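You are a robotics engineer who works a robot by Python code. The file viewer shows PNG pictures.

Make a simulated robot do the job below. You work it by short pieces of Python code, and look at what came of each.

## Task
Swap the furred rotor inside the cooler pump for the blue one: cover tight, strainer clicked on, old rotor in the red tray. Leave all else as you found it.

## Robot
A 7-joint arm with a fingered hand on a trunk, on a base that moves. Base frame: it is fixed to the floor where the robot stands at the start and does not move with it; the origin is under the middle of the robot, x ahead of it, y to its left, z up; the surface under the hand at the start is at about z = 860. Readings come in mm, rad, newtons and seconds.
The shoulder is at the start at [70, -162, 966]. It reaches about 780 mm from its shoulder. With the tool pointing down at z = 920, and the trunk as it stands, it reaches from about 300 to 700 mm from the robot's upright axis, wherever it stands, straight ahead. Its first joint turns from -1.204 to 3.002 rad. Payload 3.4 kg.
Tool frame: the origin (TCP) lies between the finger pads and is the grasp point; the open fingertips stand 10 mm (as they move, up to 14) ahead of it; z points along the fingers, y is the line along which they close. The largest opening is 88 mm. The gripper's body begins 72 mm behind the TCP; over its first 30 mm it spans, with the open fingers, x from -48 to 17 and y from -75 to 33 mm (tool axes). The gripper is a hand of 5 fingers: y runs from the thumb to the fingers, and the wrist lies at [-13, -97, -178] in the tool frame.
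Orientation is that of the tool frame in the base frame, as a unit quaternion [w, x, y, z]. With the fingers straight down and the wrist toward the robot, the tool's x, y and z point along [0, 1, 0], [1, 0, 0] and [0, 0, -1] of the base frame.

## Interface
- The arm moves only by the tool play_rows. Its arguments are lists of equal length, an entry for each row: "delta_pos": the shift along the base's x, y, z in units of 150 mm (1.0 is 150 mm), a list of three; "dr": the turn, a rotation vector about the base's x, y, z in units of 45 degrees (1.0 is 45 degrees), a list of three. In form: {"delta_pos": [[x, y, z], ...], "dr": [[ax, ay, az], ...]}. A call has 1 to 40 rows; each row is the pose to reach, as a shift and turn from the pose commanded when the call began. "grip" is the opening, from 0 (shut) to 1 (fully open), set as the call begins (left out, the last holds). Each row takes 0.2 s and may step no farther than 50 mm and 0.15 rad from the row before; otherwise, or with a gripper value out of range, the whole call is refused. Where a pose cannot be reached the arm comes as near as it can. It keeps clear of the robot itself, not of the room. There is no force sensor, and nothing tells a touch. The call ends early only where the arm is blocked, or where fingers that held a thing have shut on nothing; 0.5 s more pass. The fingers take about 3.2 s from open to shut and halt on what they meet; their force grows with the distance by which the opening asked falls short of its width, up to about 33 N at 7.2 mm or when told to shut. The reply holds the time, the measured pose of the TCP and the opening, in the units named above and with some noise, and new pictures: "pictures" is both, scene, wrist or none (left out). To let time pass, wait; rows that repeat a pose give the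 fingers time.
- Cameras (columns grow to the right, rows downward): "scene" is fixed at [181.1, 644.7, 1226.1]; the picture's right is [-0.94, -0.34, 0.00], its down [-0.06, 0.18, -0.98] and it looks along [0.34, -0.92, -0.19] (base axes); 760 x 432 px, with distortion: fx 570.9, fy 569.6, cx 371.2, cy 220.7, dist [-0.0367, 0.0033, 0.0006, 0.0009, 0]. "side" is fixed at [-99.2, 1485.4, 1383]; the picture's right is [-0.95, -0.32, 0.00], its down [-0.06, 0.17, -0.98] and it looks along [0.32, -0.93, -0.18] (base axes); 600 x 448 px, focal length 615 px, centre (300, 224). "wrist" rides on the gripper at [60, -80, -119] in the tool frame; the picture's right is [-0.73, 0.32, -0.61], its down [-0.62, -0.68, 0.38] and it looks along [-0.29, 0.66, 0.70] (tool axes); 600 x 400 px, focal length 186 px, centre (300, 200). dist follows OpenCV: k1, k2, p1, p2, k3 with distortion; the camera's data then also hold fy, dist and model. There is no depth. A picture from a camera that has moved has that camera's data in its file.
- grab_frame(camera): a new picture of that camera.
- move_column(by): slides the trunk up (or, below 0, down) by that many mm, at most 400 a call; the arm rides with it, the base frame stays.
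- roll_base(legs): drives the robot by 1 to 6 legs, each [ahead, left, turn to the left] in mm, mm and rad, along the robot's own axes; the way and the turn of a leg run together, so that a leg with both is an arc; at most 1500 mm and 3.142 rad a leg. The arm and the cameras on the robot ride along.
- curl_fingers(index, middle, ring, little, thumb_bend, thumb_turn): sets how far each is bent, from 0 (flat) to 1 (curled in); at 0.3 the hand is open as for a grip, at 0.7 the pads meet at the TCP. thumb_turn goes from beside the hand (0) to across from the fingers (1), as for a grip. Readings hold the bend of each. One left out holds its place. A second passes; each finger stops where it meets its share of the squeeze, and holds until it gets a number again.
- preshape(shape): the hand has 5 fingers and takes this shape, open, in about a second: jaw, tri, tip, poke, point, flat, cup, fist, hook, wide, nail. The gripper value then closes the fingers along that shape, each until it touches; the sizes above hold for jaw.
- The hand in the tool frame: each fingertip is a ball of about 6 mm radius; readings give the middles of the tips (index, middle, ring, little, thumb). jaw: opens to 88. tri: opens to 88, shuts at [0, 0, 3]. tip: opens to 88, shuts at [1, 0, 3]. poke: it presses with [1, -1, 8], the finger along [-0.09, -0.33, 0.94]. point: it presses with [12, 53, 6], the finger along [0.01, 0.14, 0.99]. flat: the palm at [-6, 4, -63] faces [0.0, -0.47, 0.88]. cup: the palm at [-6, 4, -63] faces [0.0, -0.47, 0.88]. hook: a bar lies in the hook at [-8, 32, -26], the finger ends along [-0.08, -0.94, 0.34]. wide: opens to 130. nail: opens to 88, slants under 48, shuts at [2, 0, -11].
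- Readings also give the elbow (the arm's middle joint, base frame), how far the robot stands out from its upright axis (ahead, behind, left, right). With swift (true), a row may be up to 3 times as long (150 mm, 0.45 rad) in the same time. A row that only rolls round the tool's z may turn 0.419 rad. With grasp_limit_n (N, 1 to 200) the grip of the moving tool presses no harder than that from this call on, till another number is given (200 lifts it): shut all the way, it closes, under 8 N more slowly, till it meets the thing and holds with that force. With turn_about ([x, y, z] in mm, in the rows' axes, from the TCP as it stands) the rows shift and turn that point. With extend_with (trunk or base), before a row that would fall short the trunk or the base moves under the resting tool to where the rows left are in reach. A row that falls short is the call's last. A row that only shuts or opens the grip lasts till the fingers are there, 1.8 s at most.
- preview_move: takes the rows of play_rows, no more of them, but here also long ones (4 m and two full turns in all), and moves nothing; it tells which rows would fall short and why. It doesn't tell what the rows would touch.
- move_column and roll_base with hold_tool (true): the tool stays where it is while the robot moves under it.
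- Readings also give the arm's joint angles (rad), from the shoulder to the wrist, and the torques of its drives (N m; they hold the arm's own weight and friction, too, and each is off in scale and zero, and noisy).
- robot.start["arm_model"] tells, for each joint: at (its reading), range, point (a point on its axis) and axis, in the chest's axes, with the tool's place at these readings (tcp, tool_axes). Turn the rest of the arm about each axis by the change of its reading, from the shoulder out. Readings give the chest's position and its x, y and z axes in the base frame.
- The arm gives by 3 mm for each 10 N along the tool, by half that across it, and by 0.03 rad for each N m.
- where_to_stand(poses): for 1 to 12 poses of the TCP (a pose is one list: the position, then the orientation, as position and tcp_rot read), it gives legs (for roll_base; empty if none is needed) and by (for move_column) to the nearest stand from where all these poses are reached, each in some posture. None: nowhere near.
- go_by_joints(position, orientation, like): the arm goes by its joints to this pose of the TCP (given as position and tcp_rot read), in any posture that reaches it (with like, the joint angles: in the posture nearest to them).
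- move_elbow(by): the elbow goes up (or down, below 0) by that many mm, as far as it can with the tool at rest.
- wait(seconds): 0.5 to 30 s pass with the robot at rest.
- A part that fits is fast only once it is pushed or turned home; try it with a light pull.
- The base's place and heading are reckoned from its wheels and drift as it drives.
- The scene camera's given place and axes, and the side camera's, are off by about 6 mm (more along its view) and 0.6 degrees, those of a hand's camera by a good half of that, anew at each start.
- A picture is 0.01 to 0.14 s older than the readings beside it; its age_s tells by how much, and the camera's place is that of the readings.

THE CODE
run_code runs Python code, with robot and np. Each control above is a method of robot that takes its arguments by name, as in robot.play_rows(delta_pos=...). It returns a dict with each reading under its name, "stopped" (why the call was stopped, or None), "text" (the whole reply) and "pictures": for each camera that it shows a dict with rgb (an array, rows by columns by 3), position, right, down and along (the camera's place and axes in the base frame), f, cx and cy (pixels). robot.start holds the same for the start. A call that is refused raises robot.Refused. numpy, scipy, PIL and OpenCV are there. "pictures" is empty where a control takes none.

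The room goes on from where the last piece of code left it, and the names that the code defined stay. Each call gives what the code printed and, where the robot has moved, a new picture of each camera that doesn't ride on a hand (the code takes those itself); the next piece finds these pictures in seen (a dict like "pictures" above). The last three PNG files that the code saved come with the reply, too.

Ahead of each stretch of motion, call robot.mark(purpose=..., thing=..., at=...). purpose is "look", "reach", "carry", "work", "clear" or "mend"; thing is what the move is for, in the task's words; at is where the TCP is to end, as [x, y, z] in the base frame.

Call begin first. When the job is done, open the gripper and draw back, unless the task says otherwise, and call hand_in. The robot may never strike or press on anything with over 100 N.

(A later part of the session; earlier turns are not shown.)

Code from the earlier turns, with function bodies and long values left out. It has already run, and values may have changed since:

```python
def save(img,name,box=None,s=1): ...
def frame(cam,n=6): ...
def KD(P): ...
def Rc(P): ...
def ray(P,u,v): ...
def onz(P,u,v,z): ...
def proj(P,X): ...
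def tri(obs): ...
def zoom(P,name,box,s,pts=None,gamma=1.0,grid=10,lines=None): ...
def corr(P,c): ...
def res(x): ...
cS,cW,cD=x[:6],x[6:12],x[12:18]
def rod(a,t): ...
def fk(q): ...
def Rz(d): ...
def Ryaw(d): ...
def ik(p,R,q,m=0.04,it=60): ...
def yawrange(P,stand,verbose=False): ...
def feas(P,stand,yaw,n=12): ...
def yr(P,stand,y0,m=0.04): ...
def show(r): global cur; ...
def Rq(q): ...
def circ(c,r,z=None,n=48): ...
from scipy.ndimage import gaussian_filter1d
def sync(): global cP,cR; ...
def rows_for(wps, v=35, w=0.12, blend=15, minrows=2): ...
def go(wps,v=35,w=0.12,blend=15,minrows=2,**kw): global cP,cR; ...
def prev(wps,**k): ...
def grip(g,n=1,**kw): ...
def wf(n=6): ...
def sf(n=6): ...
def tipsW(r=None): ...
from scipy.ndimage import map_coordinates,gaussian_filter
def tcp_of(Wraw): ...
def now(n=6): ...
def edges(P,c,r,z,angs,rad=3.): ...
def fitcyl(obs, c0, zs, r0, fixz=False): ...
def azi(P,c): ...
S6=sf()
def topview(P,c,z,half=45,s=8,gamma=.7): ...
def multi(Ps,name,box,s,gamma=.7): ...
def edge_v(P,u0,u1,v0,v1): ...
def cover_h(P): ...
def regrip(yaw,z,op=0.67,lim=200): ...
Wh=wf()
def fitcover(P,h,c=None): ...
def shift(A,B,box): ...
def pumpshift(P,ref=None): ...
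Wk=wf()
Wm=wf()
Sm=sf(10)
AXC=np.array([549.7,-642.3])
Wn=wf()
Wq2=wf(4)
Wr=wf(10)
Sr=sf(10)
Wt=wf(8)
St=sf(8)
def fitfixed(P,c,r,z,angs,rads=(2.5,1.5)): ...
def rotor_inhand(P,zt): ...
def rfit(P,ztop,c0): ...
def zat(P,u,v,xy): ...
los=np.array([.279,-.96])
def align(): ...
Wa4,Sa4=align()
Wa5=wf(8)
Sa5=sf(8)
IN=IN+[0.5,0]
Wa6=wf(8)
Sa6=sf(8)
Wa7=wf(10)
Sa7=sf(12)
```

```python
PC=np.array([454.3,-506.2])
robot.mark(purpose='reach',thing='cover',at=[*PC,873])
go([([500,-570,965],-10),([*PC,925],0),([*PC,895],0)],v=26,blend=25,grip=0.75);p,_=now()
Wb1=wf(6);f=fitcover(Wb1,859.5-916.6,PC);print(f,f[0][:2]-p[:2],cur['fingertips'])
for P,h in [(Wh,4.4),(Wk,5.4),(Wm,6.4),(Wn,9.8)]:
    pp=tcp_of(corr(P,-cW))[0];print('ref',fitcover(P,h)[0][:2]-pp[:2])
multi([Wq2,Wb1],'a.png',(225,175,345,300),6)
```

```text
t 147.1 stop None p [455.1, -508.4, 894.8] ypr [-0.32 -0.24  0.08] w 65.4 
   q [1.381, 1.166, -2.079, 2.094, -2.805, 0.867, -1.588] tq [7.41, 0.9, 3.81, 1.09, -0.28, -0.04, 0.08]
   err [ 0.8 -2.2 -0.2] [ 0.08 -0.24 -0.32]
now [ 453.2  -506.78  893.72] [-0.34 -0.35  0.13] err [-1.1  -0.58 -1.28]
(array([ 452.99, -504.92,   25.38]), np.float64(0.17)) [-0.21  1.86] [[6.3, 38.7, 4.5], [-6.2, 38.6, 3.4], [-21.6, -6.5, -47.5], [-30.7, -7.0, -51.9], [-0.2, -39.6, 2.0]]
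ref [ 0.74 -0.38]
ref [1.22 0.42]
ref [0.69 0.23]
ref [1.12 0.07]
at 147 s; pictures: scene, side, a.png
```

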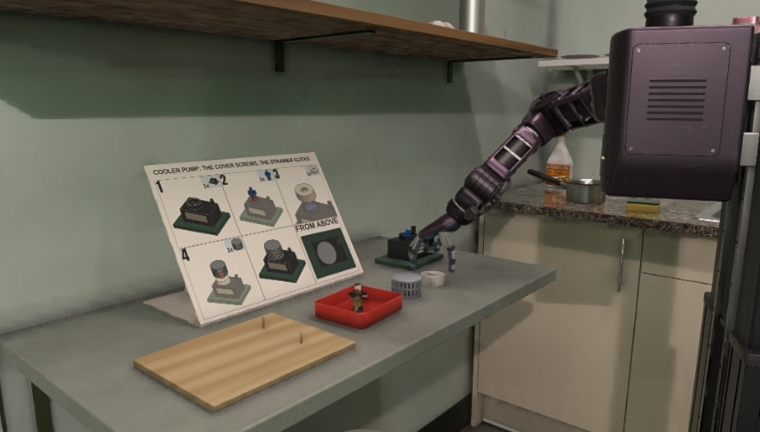

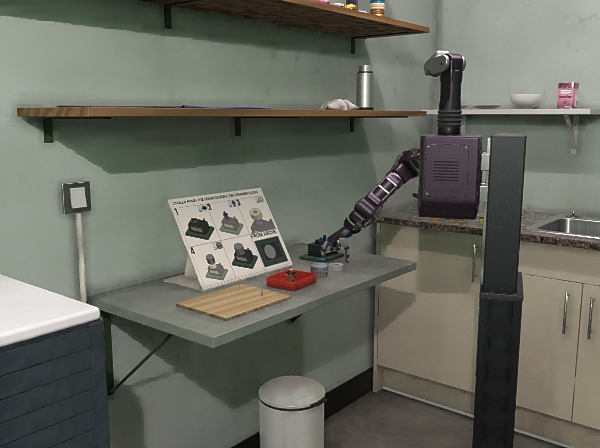

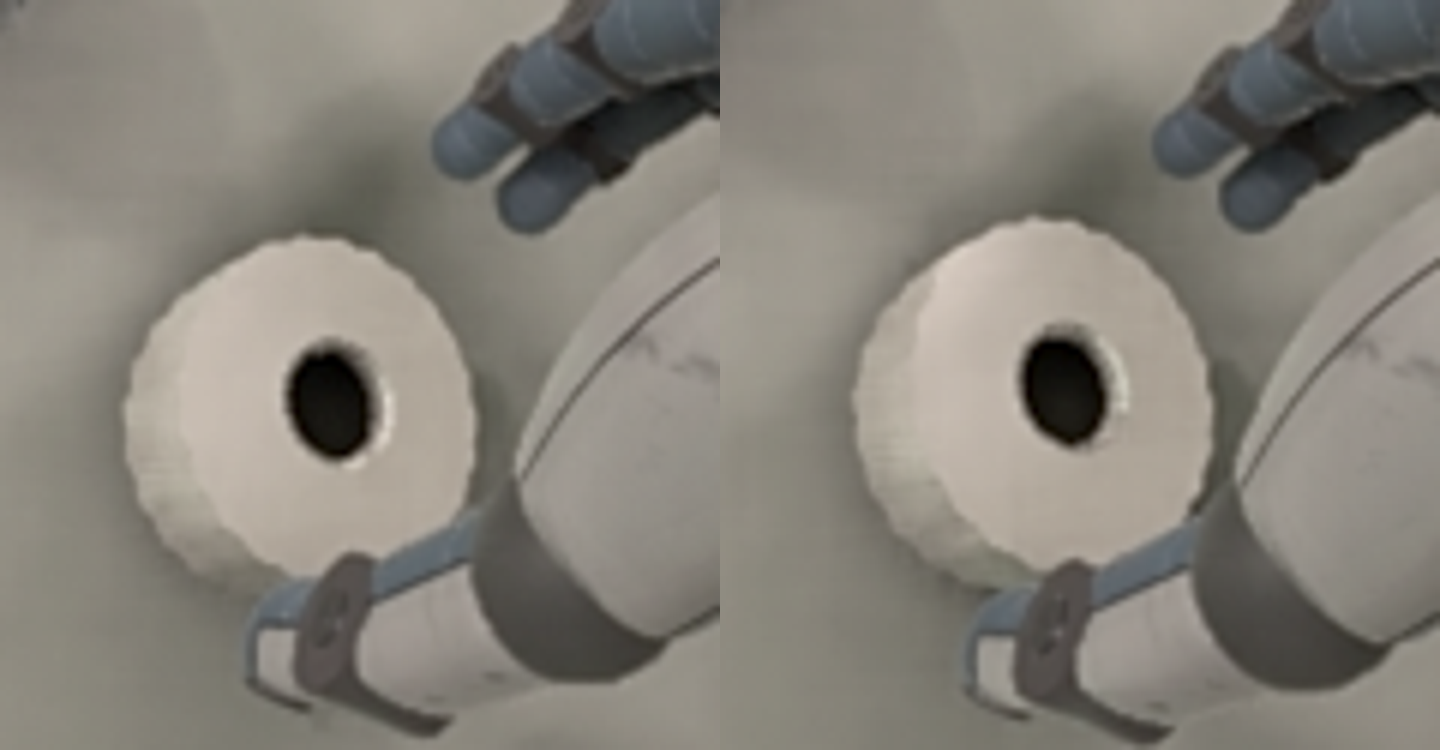

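```python
PC=PC+[-0.3,0.9]
go([([*PC,872.8],0)],v=10);now()
grip(0.0,grasp_limit_n=13);Wb2=wf(6)
robot.mark(purpose='carry',thing='cover',at=[*AXC,938])
go([([*PC,925],0),([490,-555,968],2),([*AXC,968],4),([*AXC,958],4)],v=25,blend=20);print(cur['fingertips']);now()
Wb3=wf(10);Sb3=sf(10)
multi([Wn,Wb2,Wb3],'a.png',(225,175,335,300),6)
zoom(Sb3,'b.png',(380,200,435,255),16,gamma=.7,grid=5)
```

```text
t 148.1 stop None p [454.7, -506.3, 872.6] ypr [-0.32 -0.16  0.16] w 65.4 
   q [1.314, 1.129, -2.072, 2.04, -2.868, 0.845, -1.538] tq [7.25, 1.62, 3.91, 0.96, -0.35, -0.05, 0.04]
   err [ 0.7 -1.  -0.2] [ 0.16 -0.16 -0.32]
now [ 455.07 -506.65  871.99] [-0.31 -0.32  0.12] err [ 1.07 -1.35 -0.81]
t 149.9 stop None p [454.8, -506.3, 872.8] ypr [-0.32 -0.24  0.08] w 44.2 
   q [1.314, 1.129, -2.072, 2.04, -2.868, 0.846, -1.538] tq [7.77, 2.15, 3.8, 1.23, -0.28, 0.0, 0.05]
   tips [[7.5, 29.3, 4.2], [-6.6, 29.5, 2.8], [-20.6, -6.2, -50.4], [-29.8, -6.9, -55.9], [-0.4, -28.9, 2.6]] bend [0.49, 0.49, 0.98, 1.0, 0.51, 1.0]
t 152.8 stop None p [548.8, -640.1, 958.7] ypr [3.73 0.15 0.33] w 43.5 
   q [1.627, 1.227, -2.07, 1.56, -1.869, 0.518, -2.644] tq [8.29, -1.29, 4.64, -0.38, -0.1, -0.55, 0.08]
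   err [-0.9  2.2  0.7] [ 0.32  0.17 -0.27]
[[8.0, 29.7, 3.0], [-6.6, 29.5, 2.8], [-21.2, -4.4, -54.1], [-30.2, -6.5, -58.6], [-0.2, -28.4, 3.0]]
now [ 548.1  -640.16  959.59] [ 3.66 -0.01  0.1 ] err [-1.6   2.14  1.59]
at 153 s; pictures: scene, side, a.png, b.png
```

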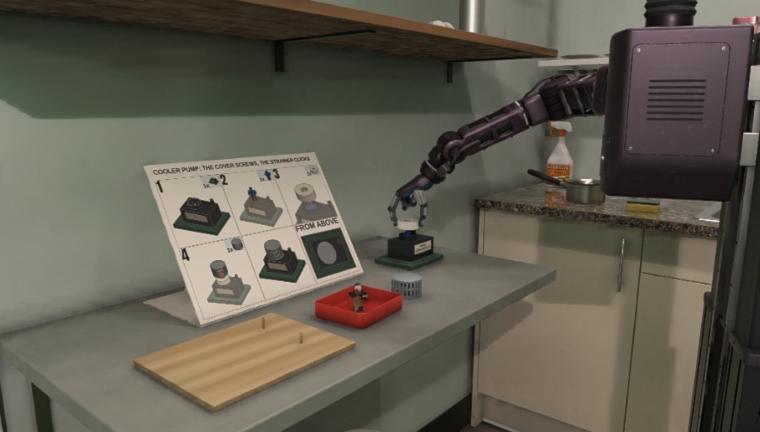

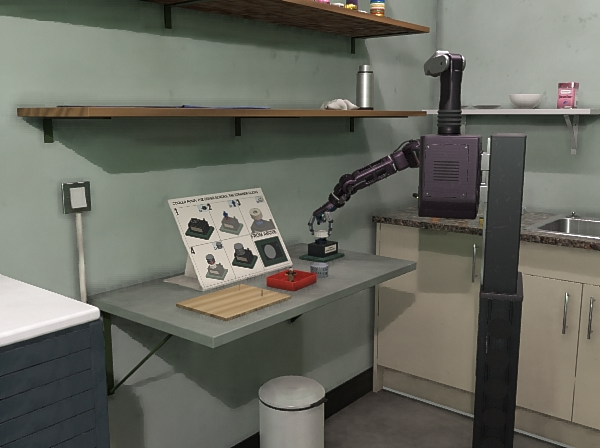

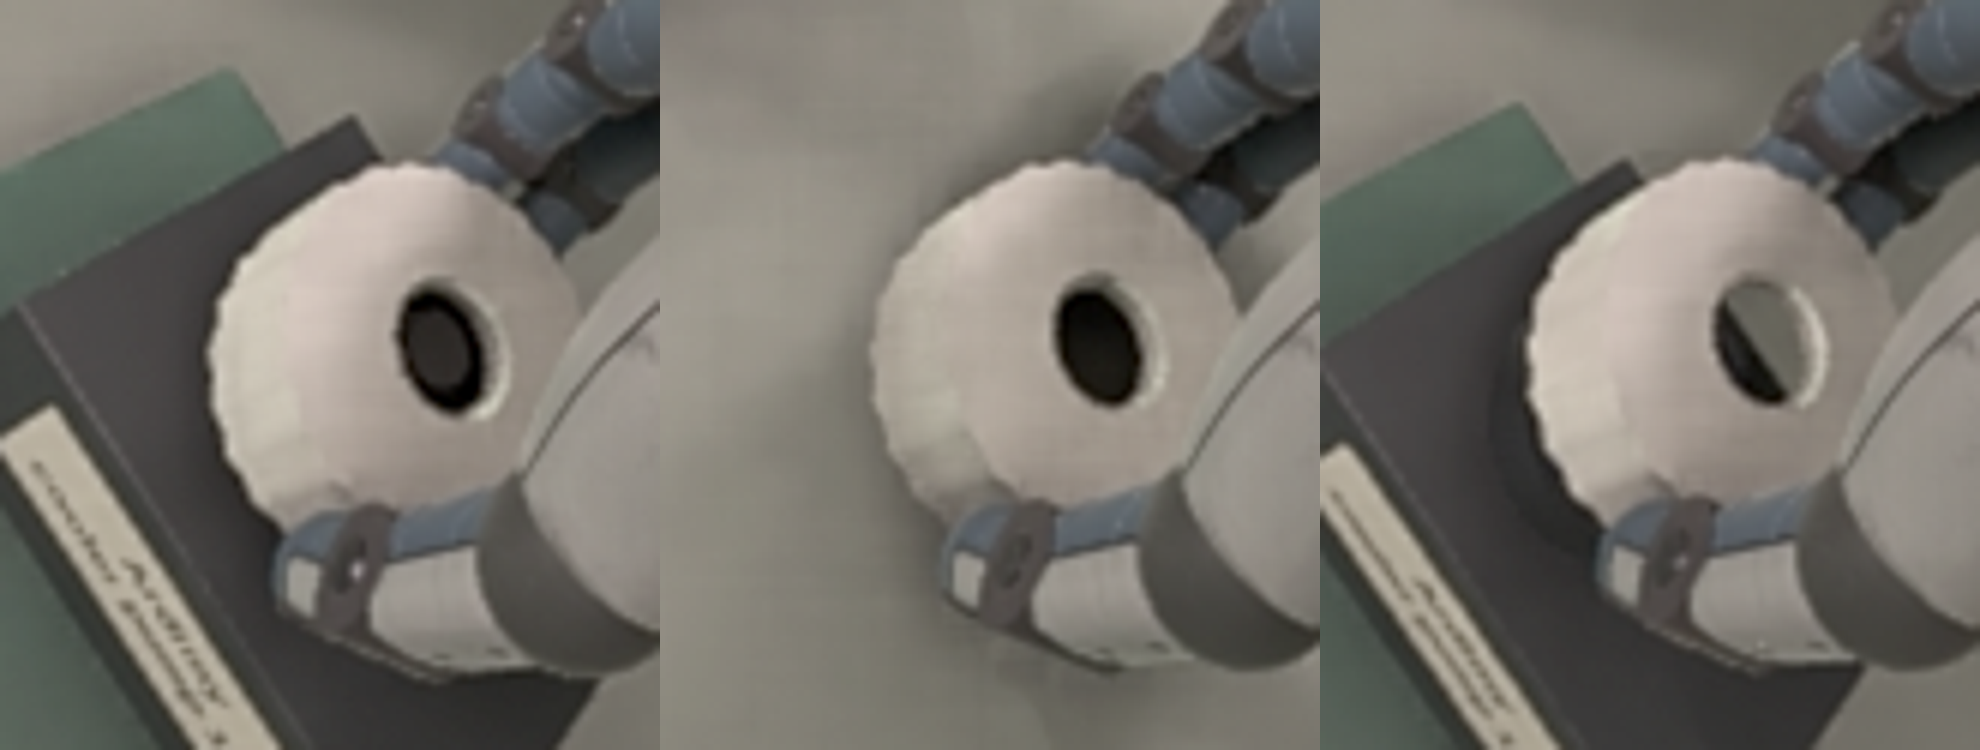

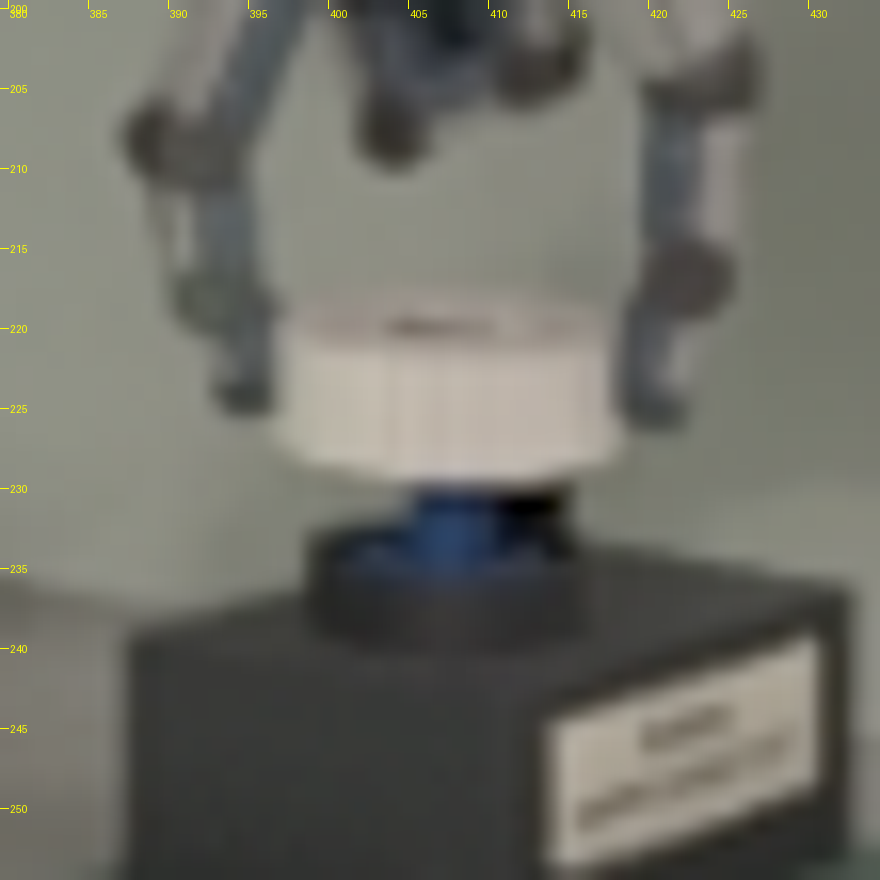

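```python
def lineedges(P,A,B,n=14,rad=3.):
    X=np.linspace(A,B,n);u=proj(P,X);t=u[-1]-u[0];ni=np.array([t[1],-t[0]])/np.linalg.norm(t);s=np.arange(-rad,rad+.01,.1);out=[];img=np.sqrt(P['rgb'].astype(float))*16
    for ui in u:
        xy=ui+s[:,None]*ni;v=np.array([map_coordinates(img[...,k],[xy[:,1],xy[:,0]],order=1) for k in range(3)])
        g=np.linalg.norm(gaussian_filter1d(v,5,axis=1,order=1,mode='nearest'),axis=0);out.append(xy[g.argmax()])
    return np.array(out)
nP=np.array([.945,-.327,0]);tP=np.array([.327,.945,0])
def rel(P,h):
    c=fitcover(P,h)[0];A=np.r_[AXC,916.6]
    # label's upper edge (front face) and the body's back-left vertical corner
    e=lineedges(P,A+33.3*nP+34*tP,A+33.3*nP+30*tP,5);back=np.median([(onz(P,u,v,916.6)-np.r_[c[:2],0])@nP for u,v in e])
    e2=lineedges(P,A+28*nP+35.5*tP,A+0*nP+35.5*tP,10,4);left=np.median([(onz(P,u,v,916.6)-np.r_[c[:2],0])@tP for u,v in e2])
    return c,round(back,2),round(left,2),np.vstack([e,e2])
for nm,P,h in [('h',Wh,4.4),('k',Wk,5.4),('m',Wm,6.4),('n',Wn,9.7),('now',Wb3,29.4)]:
    r_=rel(P,h);print(nm,r_[:3])
print('bottom z',zat(Sb3,407.4,edge_v(Sb3,405,410,226,233),AXC-26*los)-zat(S6,407,edge_v(S6,404,411,234,246),AXC-26*los))
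zoom(Wb3,'a.png',(225,175,335,300),8,gamma=.6,pts=r_[3])
```

```text
h (array([ 550.77, -642.48,   25.75]), np.float64(33.61), np.float64(36.02))
k (array([ 550.64, -643.17,   25.87]), np.float64(33.8), np.float64(36.25))
m (array([ 551.47, -642.91,   25.78]), np.float64(33.94), np.float64(36.09))
n (array([ 549.98, -644.15,   26.21]), np.float64(33.7), np.float64(36.81))
now (array([ 549.79, -639.07,   25.78]), np.float64(36.13), np.float64(33.71))
bottom z 26.40608451423668
at 153 s; pictures: a.png
```

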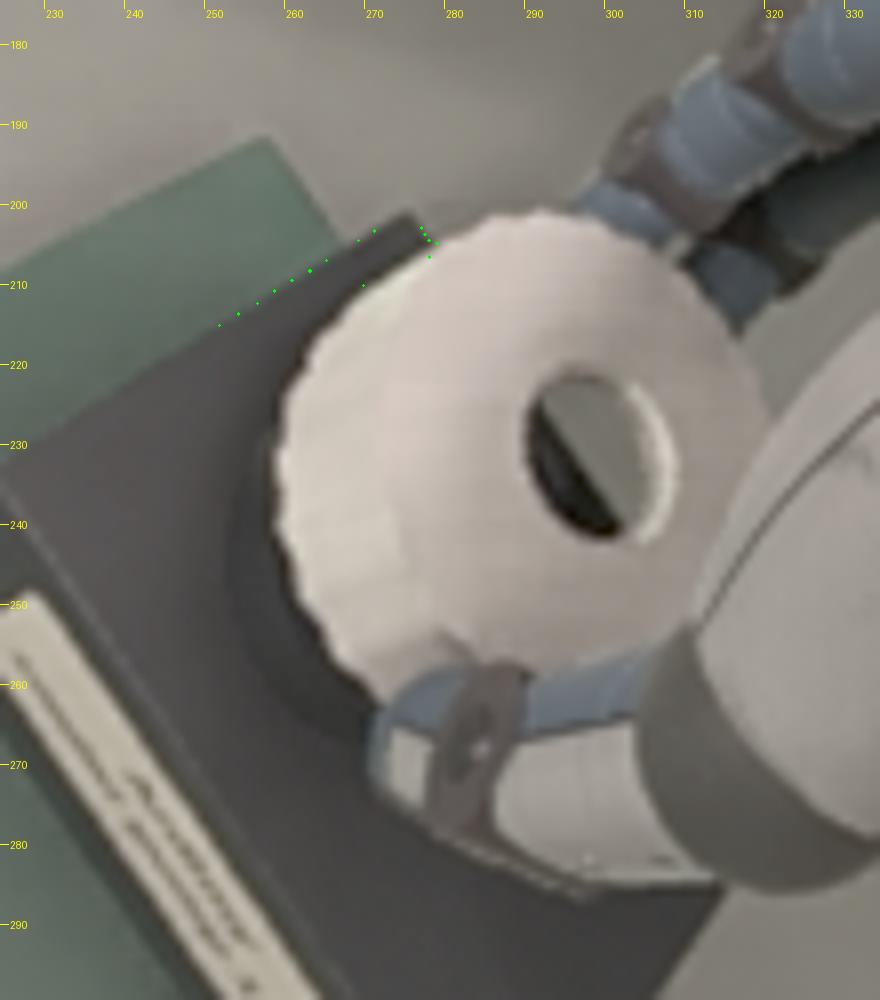

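```python
CC=AXC+[0.4,-2.0]
go([([*CC,948],4),([*CC,936.5],4)],v=4,blend=3);print(cur['fingertips']);now()
Wb4=wf(8);Sb4=sf(10);h=cover_h(Sb4);print('h',h,rel(Wb4,h)[:3]);pumpshift(Sb4)
multi([Wm,Wb3,Wb4],'a.png',(225,175,335,300),6)
multi([Sm,Sb4],'b.png',(380,205,440,265),14)
```

```text
t 154.7 stop None p [549.6, -644.4, 937.7] ypr [ 3.73 -0.01  0.16] w 43.4 
   q [1.566, 1.201, -2.075, 1.51, -1.876, 0.454, -2.641] tq [8.18, -0.09, 4.05, -1.02, -0.02, -0.29, -0.01]
   err [-0.5 -0.1  1.2] [ 0.16  0.01 -0.27]
[[8.0, 29.7, 3.0], [-6.6, 29.5, 2.8], [-21.2, -4.4, -54.1], [-30.2, -6.5, -58.6], [0.6, -29.1, 3.4]]
now [ 548.46 -644.65  937.12] [ 3.63 -0.05  0.03] err [-1.64 -0.35  0.62]
h 7.2572887794262435 (array([ 549.94, -643.04,   25.68]), np.float64(33.81), np.float64(36.07))
pump px shift L,label,R [ 0.52 -0.12] [ 0.6  -0.12] [ 0.36 -0.27]
at 155 s; pictures: scene, side, a.png, b.png
```

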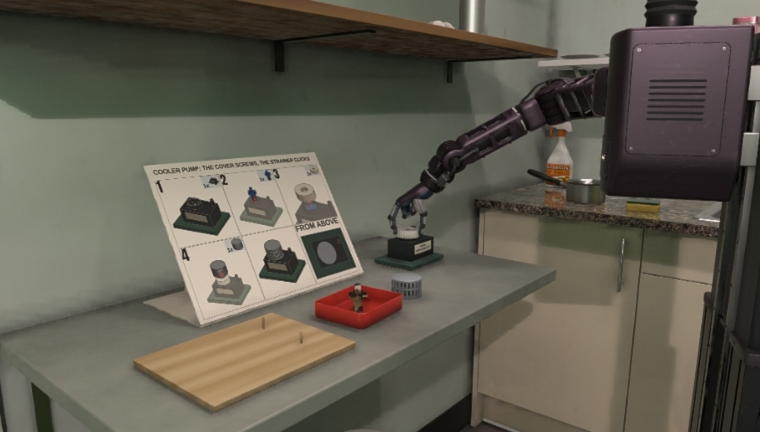

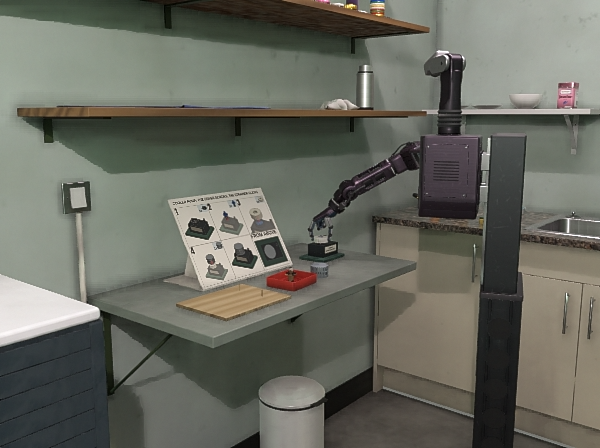

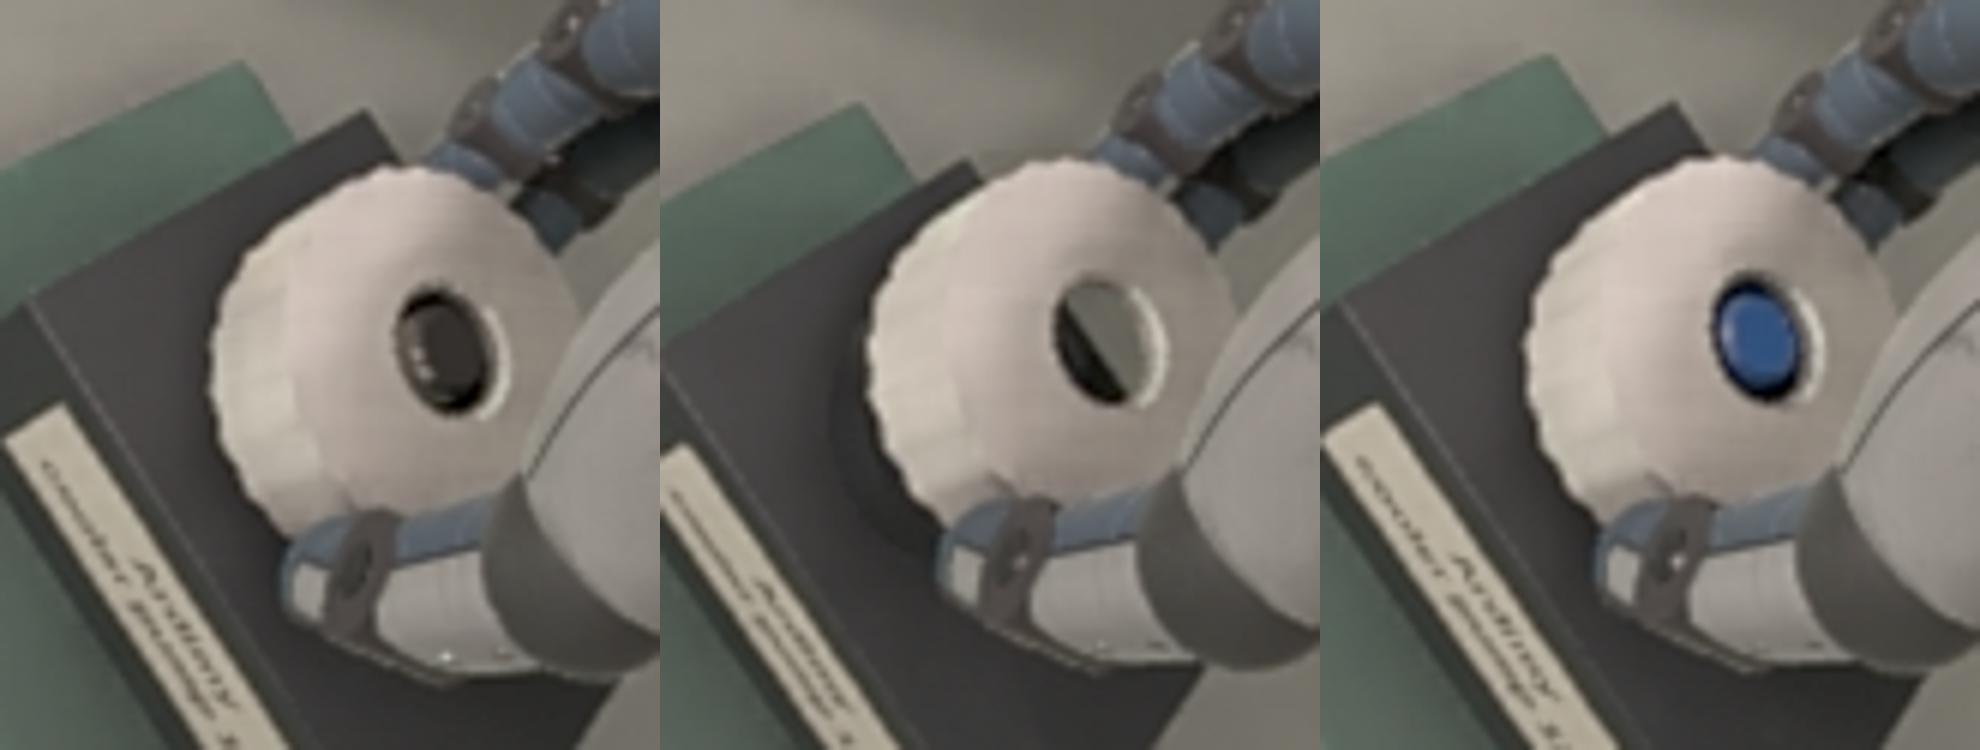

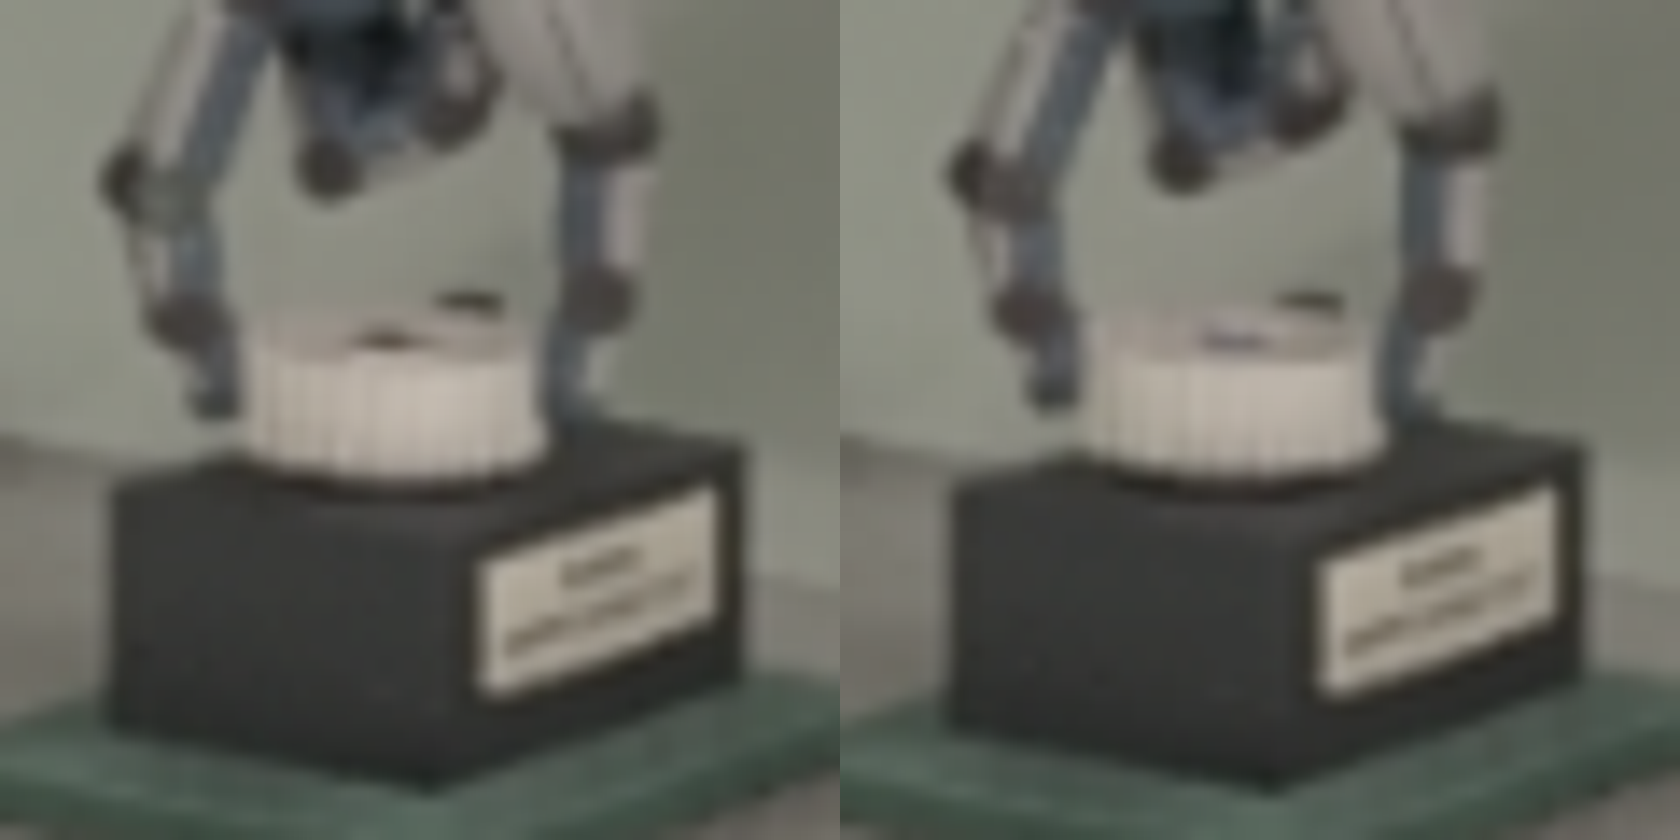

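```python
robot.mark(purpose='work',thing='cover',at=[*AXC,934])
go([([*CC,935.3],-3),([549.3,-642.2,934.2],-105)],w=.13,blend=10);print(cur['fingertips']);now()
AXC=np.array([549.6,-642.7])
def back(z,lim):
    robot.mark(purpose='reach',thing='cover',at=[*AXC,z])
    go([([*AXC,z],cR)],minrows=3,grip=.68)
    go([([*AXC,z],4)],w=.145)
    P=wf(6);Sx=sf(10);h=cover_h(Sx);print('h',h,rel(P,h)[:3],tcp_of(corr(P,-cW))[0]);pumpshift(Sx);return P,Sx,h
Wb5,Sb5,h=back(935.3,14)
multi([Wb4,Wb5],'a.png',(225,175,335,300),6)
multi([Sb4,Sb5],'b.png',(380,205,440,265),14)
```

```text
t 158.5 stop None p [548.3, -641.4, 935.0] ypr [-105.06   -0.08    0.24] w 42.8 
   q [1.635, 0.682, -2.285, 1.189, -1.737, 1.426, -0.726] tq [11.78, -0.26, 2.91, -1.79, -0.33, -0.01, 0.11]
   err [-1.   0.8  0.8] [-0.14 -0.21 -0.06]
[[6.8, 29.1, 3.4], [-6.6, 27.6, 2.6], [-21.0, -2.8, -54.7], [-30.6, -5.7, -59.0], [1.3, -29.1, 1.9]]
now [ 548.58 -640.63  934.91] [-105.22   -0.15    0.16] err [-0.72  1.57  0.71]
t 160.2 stop None p [549.9, -641.7, 935.0] ypr [-105.17    0.11   -0.02] w 59.4 
   q [1.634, 0.684, -2.285, 1.185, -1.735, 1.422, -0.731] tq [12.46, -0.67, 2.85, -1.43, -0.27, 0.37, 0.05]
   err [ 0.3  1.  -0.3] [ 0.11 -0.01 -0.17]
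t 164.0 stop None p [550.4, -642.1, 935.3] ypr [3.97 0.16 0.01] w 59.6 
   q [1.721, 1.157, -2.304, 1.515, -1.861, 0.38, -2.576] tq [9.57, -1.84, 4.04, -0.48, -0.07, -0.45, 0.08]
   err [0.8 0.6 0. ] [-0.01  0.16 -0.03]
h 5.948047927121638 (array([ 551.51, -643.16,   25.85]), np.float64(33.86), np.float64(36.22)) [ 549.93 -643.18  935.07]
pump px shift L,label,R [ 0.5  -0.11] [ 0.65 -0.1 ] [ 0.46 -0.28]
at 164 s; pictures: scene, side, a.png, b.png
```

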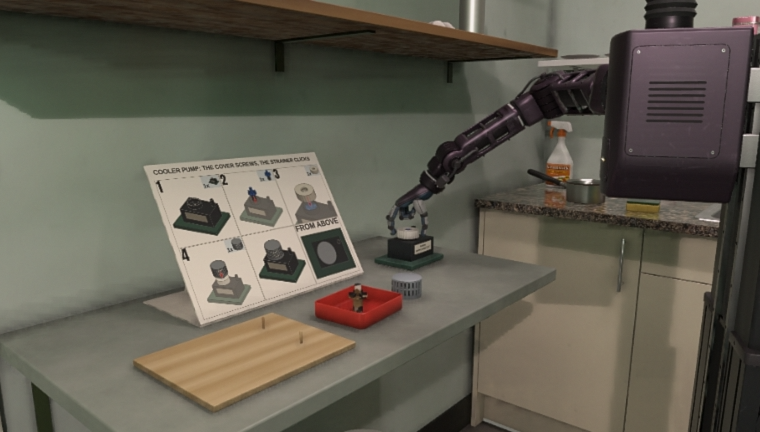

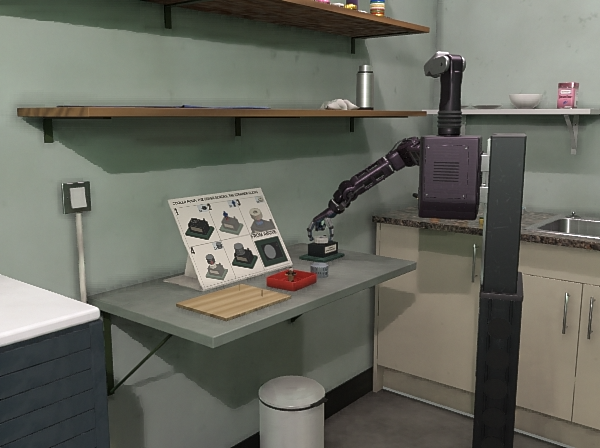

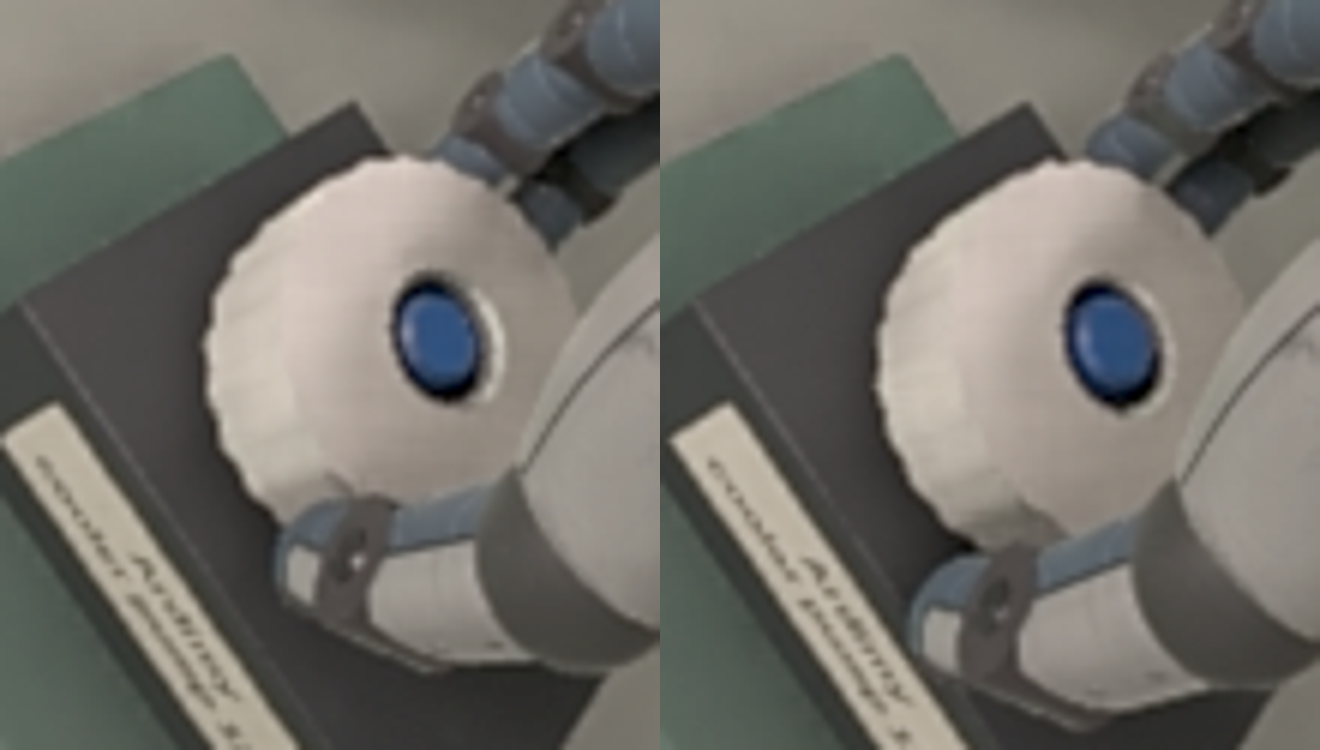

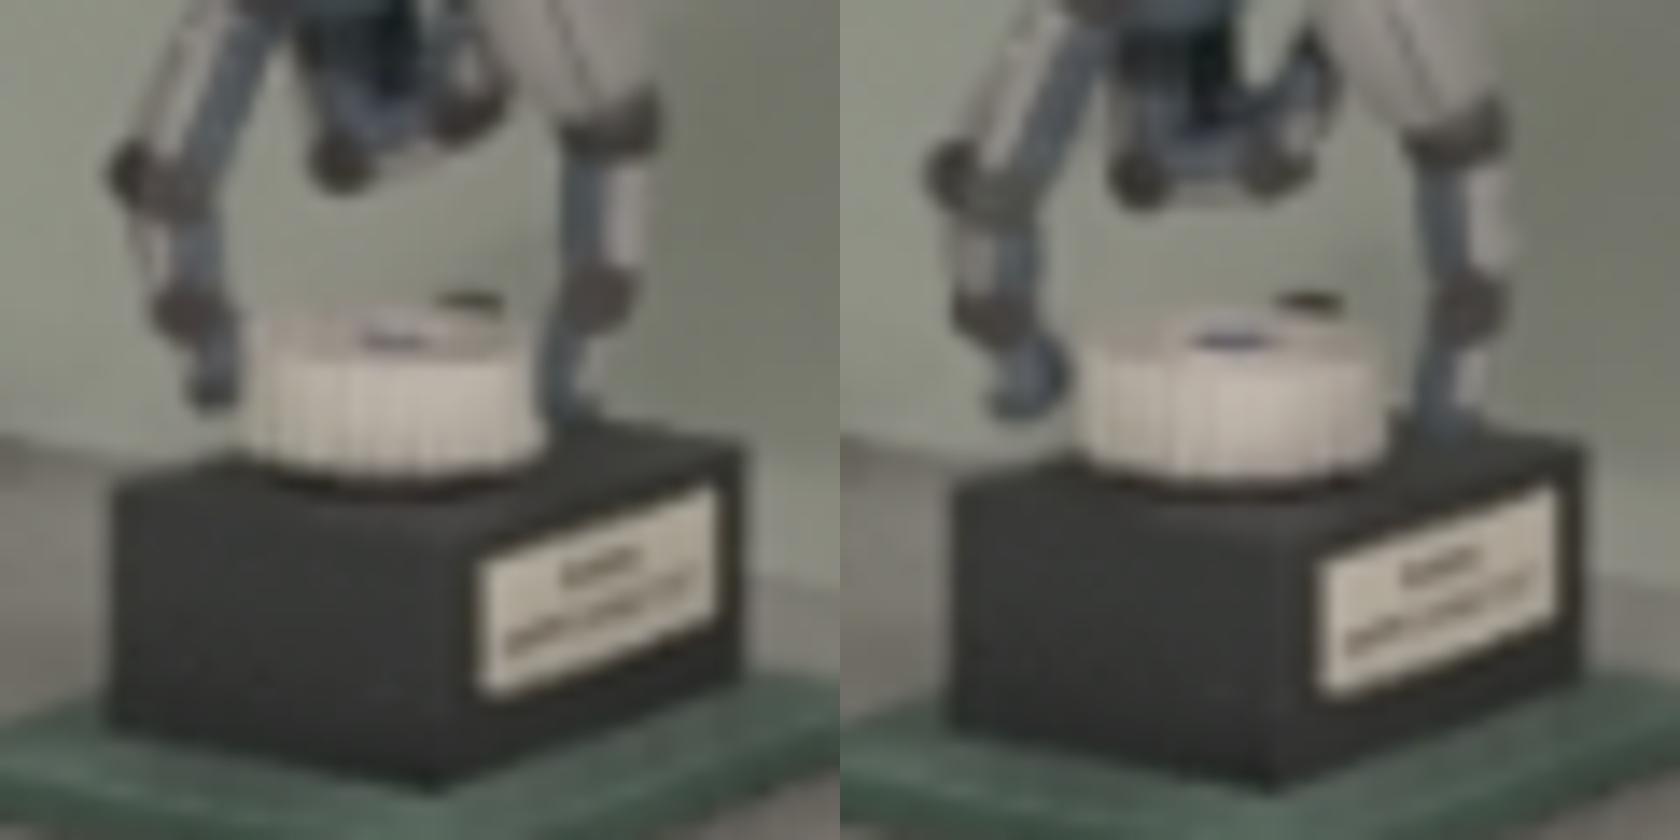

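```python
z=935.3;HS=[h];FR=[]
for i in range(4):
    grip(0.0,grasp_limit_n=15)
    robot.mark(purpose='work',thing='cover',at=[*AXC,z-2])
    r=go([([*AXC,z-2.0],-105)],w=.135);print(cur['fingertips'])
    if r['stopped']:break
    z-=1.08
    P,Sx,h=back(z,15);HS.append(h);FR.append((P,Sx))
    if abs(shift(S6,Sx,(410,243,436,258))[0]-.6)>.5 or h>HS[-2]-.1: break
print(HS,z)
multi([Wb5,P],'a.png',(225,175,335,300),6)
multi([S6,Sx],'b.png',(380,205,440,265),14)
```

```text
t 165.5 stop None p [550.3, -641.9, 934.9] ypr [3.97 0.16 0.01] w 43.0 
   q [1.721, 1.155, -2.306, 1.515, -1.862, 0.379, -2.573] tq [9.59, -2.31, 4.5, -1.14, -0.11, -0.51, 0.03]
   tips [[6.5, 28.3, 2.9], [-7.4, 28.9, 2.8], [-21.0, -5.8, -51.4], [-30.2, -6.4, -56.3], [1.3, -29.0, 2.6]] bend [0.49, 0.5, 0.99, 1.0, 0.52, 1.0]
t 169.3 stop None p [549.1, -642.0, 935.0] ypr [-105.17    0.1    -0.13] w 42.6 
   q [1.621, 0.681, -2.276, 1.175, -1.738, 1.421, -0.735] tq [11.34, 0.23, 2.23, -1.3, -0.16, 0.88, 0.06]
   err [-0.5  0.7  1.7] [ 0.13  0.1  -0.17]
[[8.2, 28.1, 2.9], [-7.7, 27.7, 2.9], [-20.8, -5.0, -55.3], [-31.1, -4.5, -58.9], [2.7, -28.3, 2.8]]
t 171.0 stop None p [549.6, -642.4, 935.2] ypr [-105.17    0.1    -0.13] w 60.7 
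   q [1.62, 0.679, -2.274, 1.168, -1.737, 1.422, -0.74] tq [12.5, -0.59, 2.95, -1.4, -0.27, 0.37, 0.05]
   err [0.   0.3  0.98] [ 0.13  0.1  -0.17]
t 174.5 stop None p [550.0, -642.9, 935.6] ypr [ 3.97 -0.08  0.08] w 60.7 
   q [1.841, 1.096, -2.524, 1.517, -1.874, 0.276, -2.471] tq [9.68, -3.54, 3.91, -1.22, 0.07, -0.42, 0.01]
   err [ 0.4  -0.2   1.38] [ 0.08 -0.08 -0.03]
h 5.364108298740666 (array([ 550.22, -642.58,   25.46]), np.float64(33.88), np.float64(35.74)) [ 548.85 -642.76  933.26]
pump px shift L,label,R [ 0.51 -0.09] [ 0.59 -0.13] [ 0.4  -0.25]
t 176.0 stop None p [550.3, -641.6, 934.8] ypr [3.89 0.   0.  ] w 43.6 
   q [1.841, 1.094, -2.522, 1.515, -1.876, 0.278, -2.468] tq [8.9, -2.81, 3.13, -0.72, -0.01, -0.03, 0.02]
   tips [[8.3, 27.7, 3.2], [-7.5, 29.8, 3.2], [-20.8, -5.8, -51.1], [-30.0, -5.3, -57.2], [-1.0, -28.6, 3.2]] bend [0.5, 0.5, 0.99, 1.0, 0.5, 1.0]
t 179.6 stop None p [550.5, -642.4, 932.3] ypr [-105.17   -0.23    0.03] w 42.3 
   q [1.625, 0.672, -2.292, 1.169, -1.73, 1.415, -0.731] tq [10.26, -0.7, 2.24, -0.63, 0.51, 0.54, -0.01]
   err [0.9  0.3  0.08] [-0.23  0.03 -0.17]
[[8.3, 27.7, 3.2], [-8.4, 28.2, 4.0], [-20.9, -4.5, -54.9], [-30.6, -5.5, -59.1], [-1.0, -28.6, 3.2]]
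t 181.3 stop None p [549.0, -643.0, 932.7] ypr [-104.93    0.      0.  ] w 61.7 
   q [1.623, 0.674, -2.292, 1.171, -1.73, 1.412, -0.733] tq [12.51, -0.47, 2.86, -1.41, -0.26, 0.36, 0.03]
   err [-0.6  -0.3  -0.44] [0.   0.   0.07]
t 184.7 stop None p [549.9, -642.6, 935.1] ypr [3.89 0.08 0.08] w 61.3 
   q [1.859, 1.084, -2.546, 1.511, -1.85, 0.271, -2.48] tq [9.46, -3.5, 3.78, -1.38, 0.06, -0.37, 0.01]
   err [0.3  0.1  1.96] [ 0.08  0.08 -0.11]
h 3.7830677266582824 (array([ 551.01, -642.87,   25.71]), np.float64(33.44), np.float64(35.93)) [ 550.18 -642.98  933.2 ]
pump px shift L,label,R [ 0.51 -0.1 ] [ 0.6  -0.13] [ 0.35 -0.21]
t 186.3 stop None p [551.4, -642.6, 933.1] ypr [3.73 0.23 0.25] w 43.2 
   q [1.855, 1.084, -2.545, 1.511, -1.855, 0.272, -2.473] tq [8.91, -2.91, 4.21, -1.18, -0.07, -0.3, 0.08]
   tips [[7.6, 28.2, 2.9], [-8.1, 27.1, 3.0], [-21.2, -6.8, -52.0], [-29.4, -6.6, -56.5], [0.9, -29.7, 1.7]] bend [0.5, 0.5, 0.98, 0.99, 0.52, 1.0]
t 189.9 stop None p [550.5, -641.9, 931.4] ypr [-105.17    0.      0.  ] w 42.4 
   q [1.621, 0.682, -2.271, 1.178, -1.745, 1.429, -0.73] tq [10.28, -1.06, 2.93, -0.62, 0.37, 0.2, 0.03]
   err [0.9  0.8  0.26] [ 0.    0.   -0.17]
[[7.6, 28.2, 2.9], [-8.1, 27.1, 3.0], [-21.8, -3.7, -54.6], [-31.4, -4.8, -58.8], [1.3, -28.3, 3.4]]
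t 191.3 stop None p [550.3, -641.8, 931.1] ypr [-105.06    0.02    0.11] w 61.4 
   q [1.623, 0.684, -2.271, 1.183, -1.745, 1.428, -0.73] tq [12.6, -0.48, 2.92, -1.52, -0.26, 0.33, 0.03]
   err [ 0.7   0.9  -0.96] [-0.01 -0.11 -0.06]
t 194.7 stop None p [550.8, -642.8, 932.2] ypr [ 3.89  0.08 -0.08] w 61.5 
   q [1.831, 1.1, -2.499, 1.511, -1.864, 0.291, -2.489] tq [9.71, -3.32, 3.89, -1.02, 0.05, -0.45, 0.04]
   err [ 1.2  -0.1   0.14] [-0.08  0.08 -0.11]
h 2.888423748333207 (array([ 551.29, -643.06,   25.85]), np.float64(33.39), np.float64(36.16)) [ 550.35 -642.53  931.72]
pump px shift L,label,R [ 0.51 -0.09] [ 0.6  -0.12] [ 0.35 -0.16]
t 196.2 stop None p [550.7, -642.6, 931.8] ypr [3.89 0.08 0.08] w 42.3 
   q [1.829, 1.1, -2.498, 1.513, -1.868, 0.293, -2.485] tq [9.3, -3.2, 4.36, -1.33, -0.12, -0.39, 0.1]
   tips [[7.2, 28.0, 3.1], [-7.7, 27.5, 2.2], [-20.9, -6.2, -51.1], [-30.4, -7.4, -56.1], [-0.7, -29.3, 1.7]] bend [0.5, 0.5, 0.98, 1.0, 0.52, 1.0]
t 199.9 stop None p [549.9, -642.3, 931.1] ypr [-105.29    0.08   -0.24] w 41.7 
   q [1.611, 0.679, -2.265, 1.164, -1.744, 1.424, -0.738] tq [11.48, -0.92, 3.08, -1.13, 0.07, 0.48, 0.01]
   err [0.3  0.4  1.04] [ 0.14  0.21 -0.29]
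[[7.2, 28.0, 3.1], [-7.7, 27.5, 2.2], [-21.2, -4.0, -55.4], [-30.8, -4.7, -59.8], [-0.7, -29.3, 1.7]]
t 201.5 stop None p [549.2, -642.4, 930.6] ypr [-105.06    0.1    -0.13] w 60.5 
   q [1.613, 0.681, -2.264, 1.169, -1.745, 1.426, -0.735] tq [12.62, -0.41, 2.92, -1.29, -0.28, 0.35, 0.03]
   err [-0.4   0.3  -0.38] [ 0.13  0.1  -0.06]
t 204.9 stop None p [549.9, -643.0, 931.6] ypr [4.13 0.16 0.01] w 60.5 
   q [1.843, 1.087, -2.531, 1.506, -1.847, 0.272, -2.494] tq [9.6, -3.43, 3.65, -1.15, 0.06, -0.48, 0.01]
   err [ 0.3  -0.3   0.62] [-0.01  0.16  0.13]
h 2.2423266039346115 (array([ 551.17, -643.48,   25.91]), np.float64(33.51), np.float64(36.28)) [ 549.6  -643.43  931.19]
pump px shift L,label,R [ 0.5  -0.09] [ 0.6  -0.12] [ 0.4  -0.25]
[np.float64(5.948047927121638), np.float64(5.364108298740666), np.float64(3.7830677266582824), np.float64(2.888423748333207), np.float64(2.2423266039346115)] 930.9799999999998
at 205 s; pictures: scene, side, a.png, b.png
```

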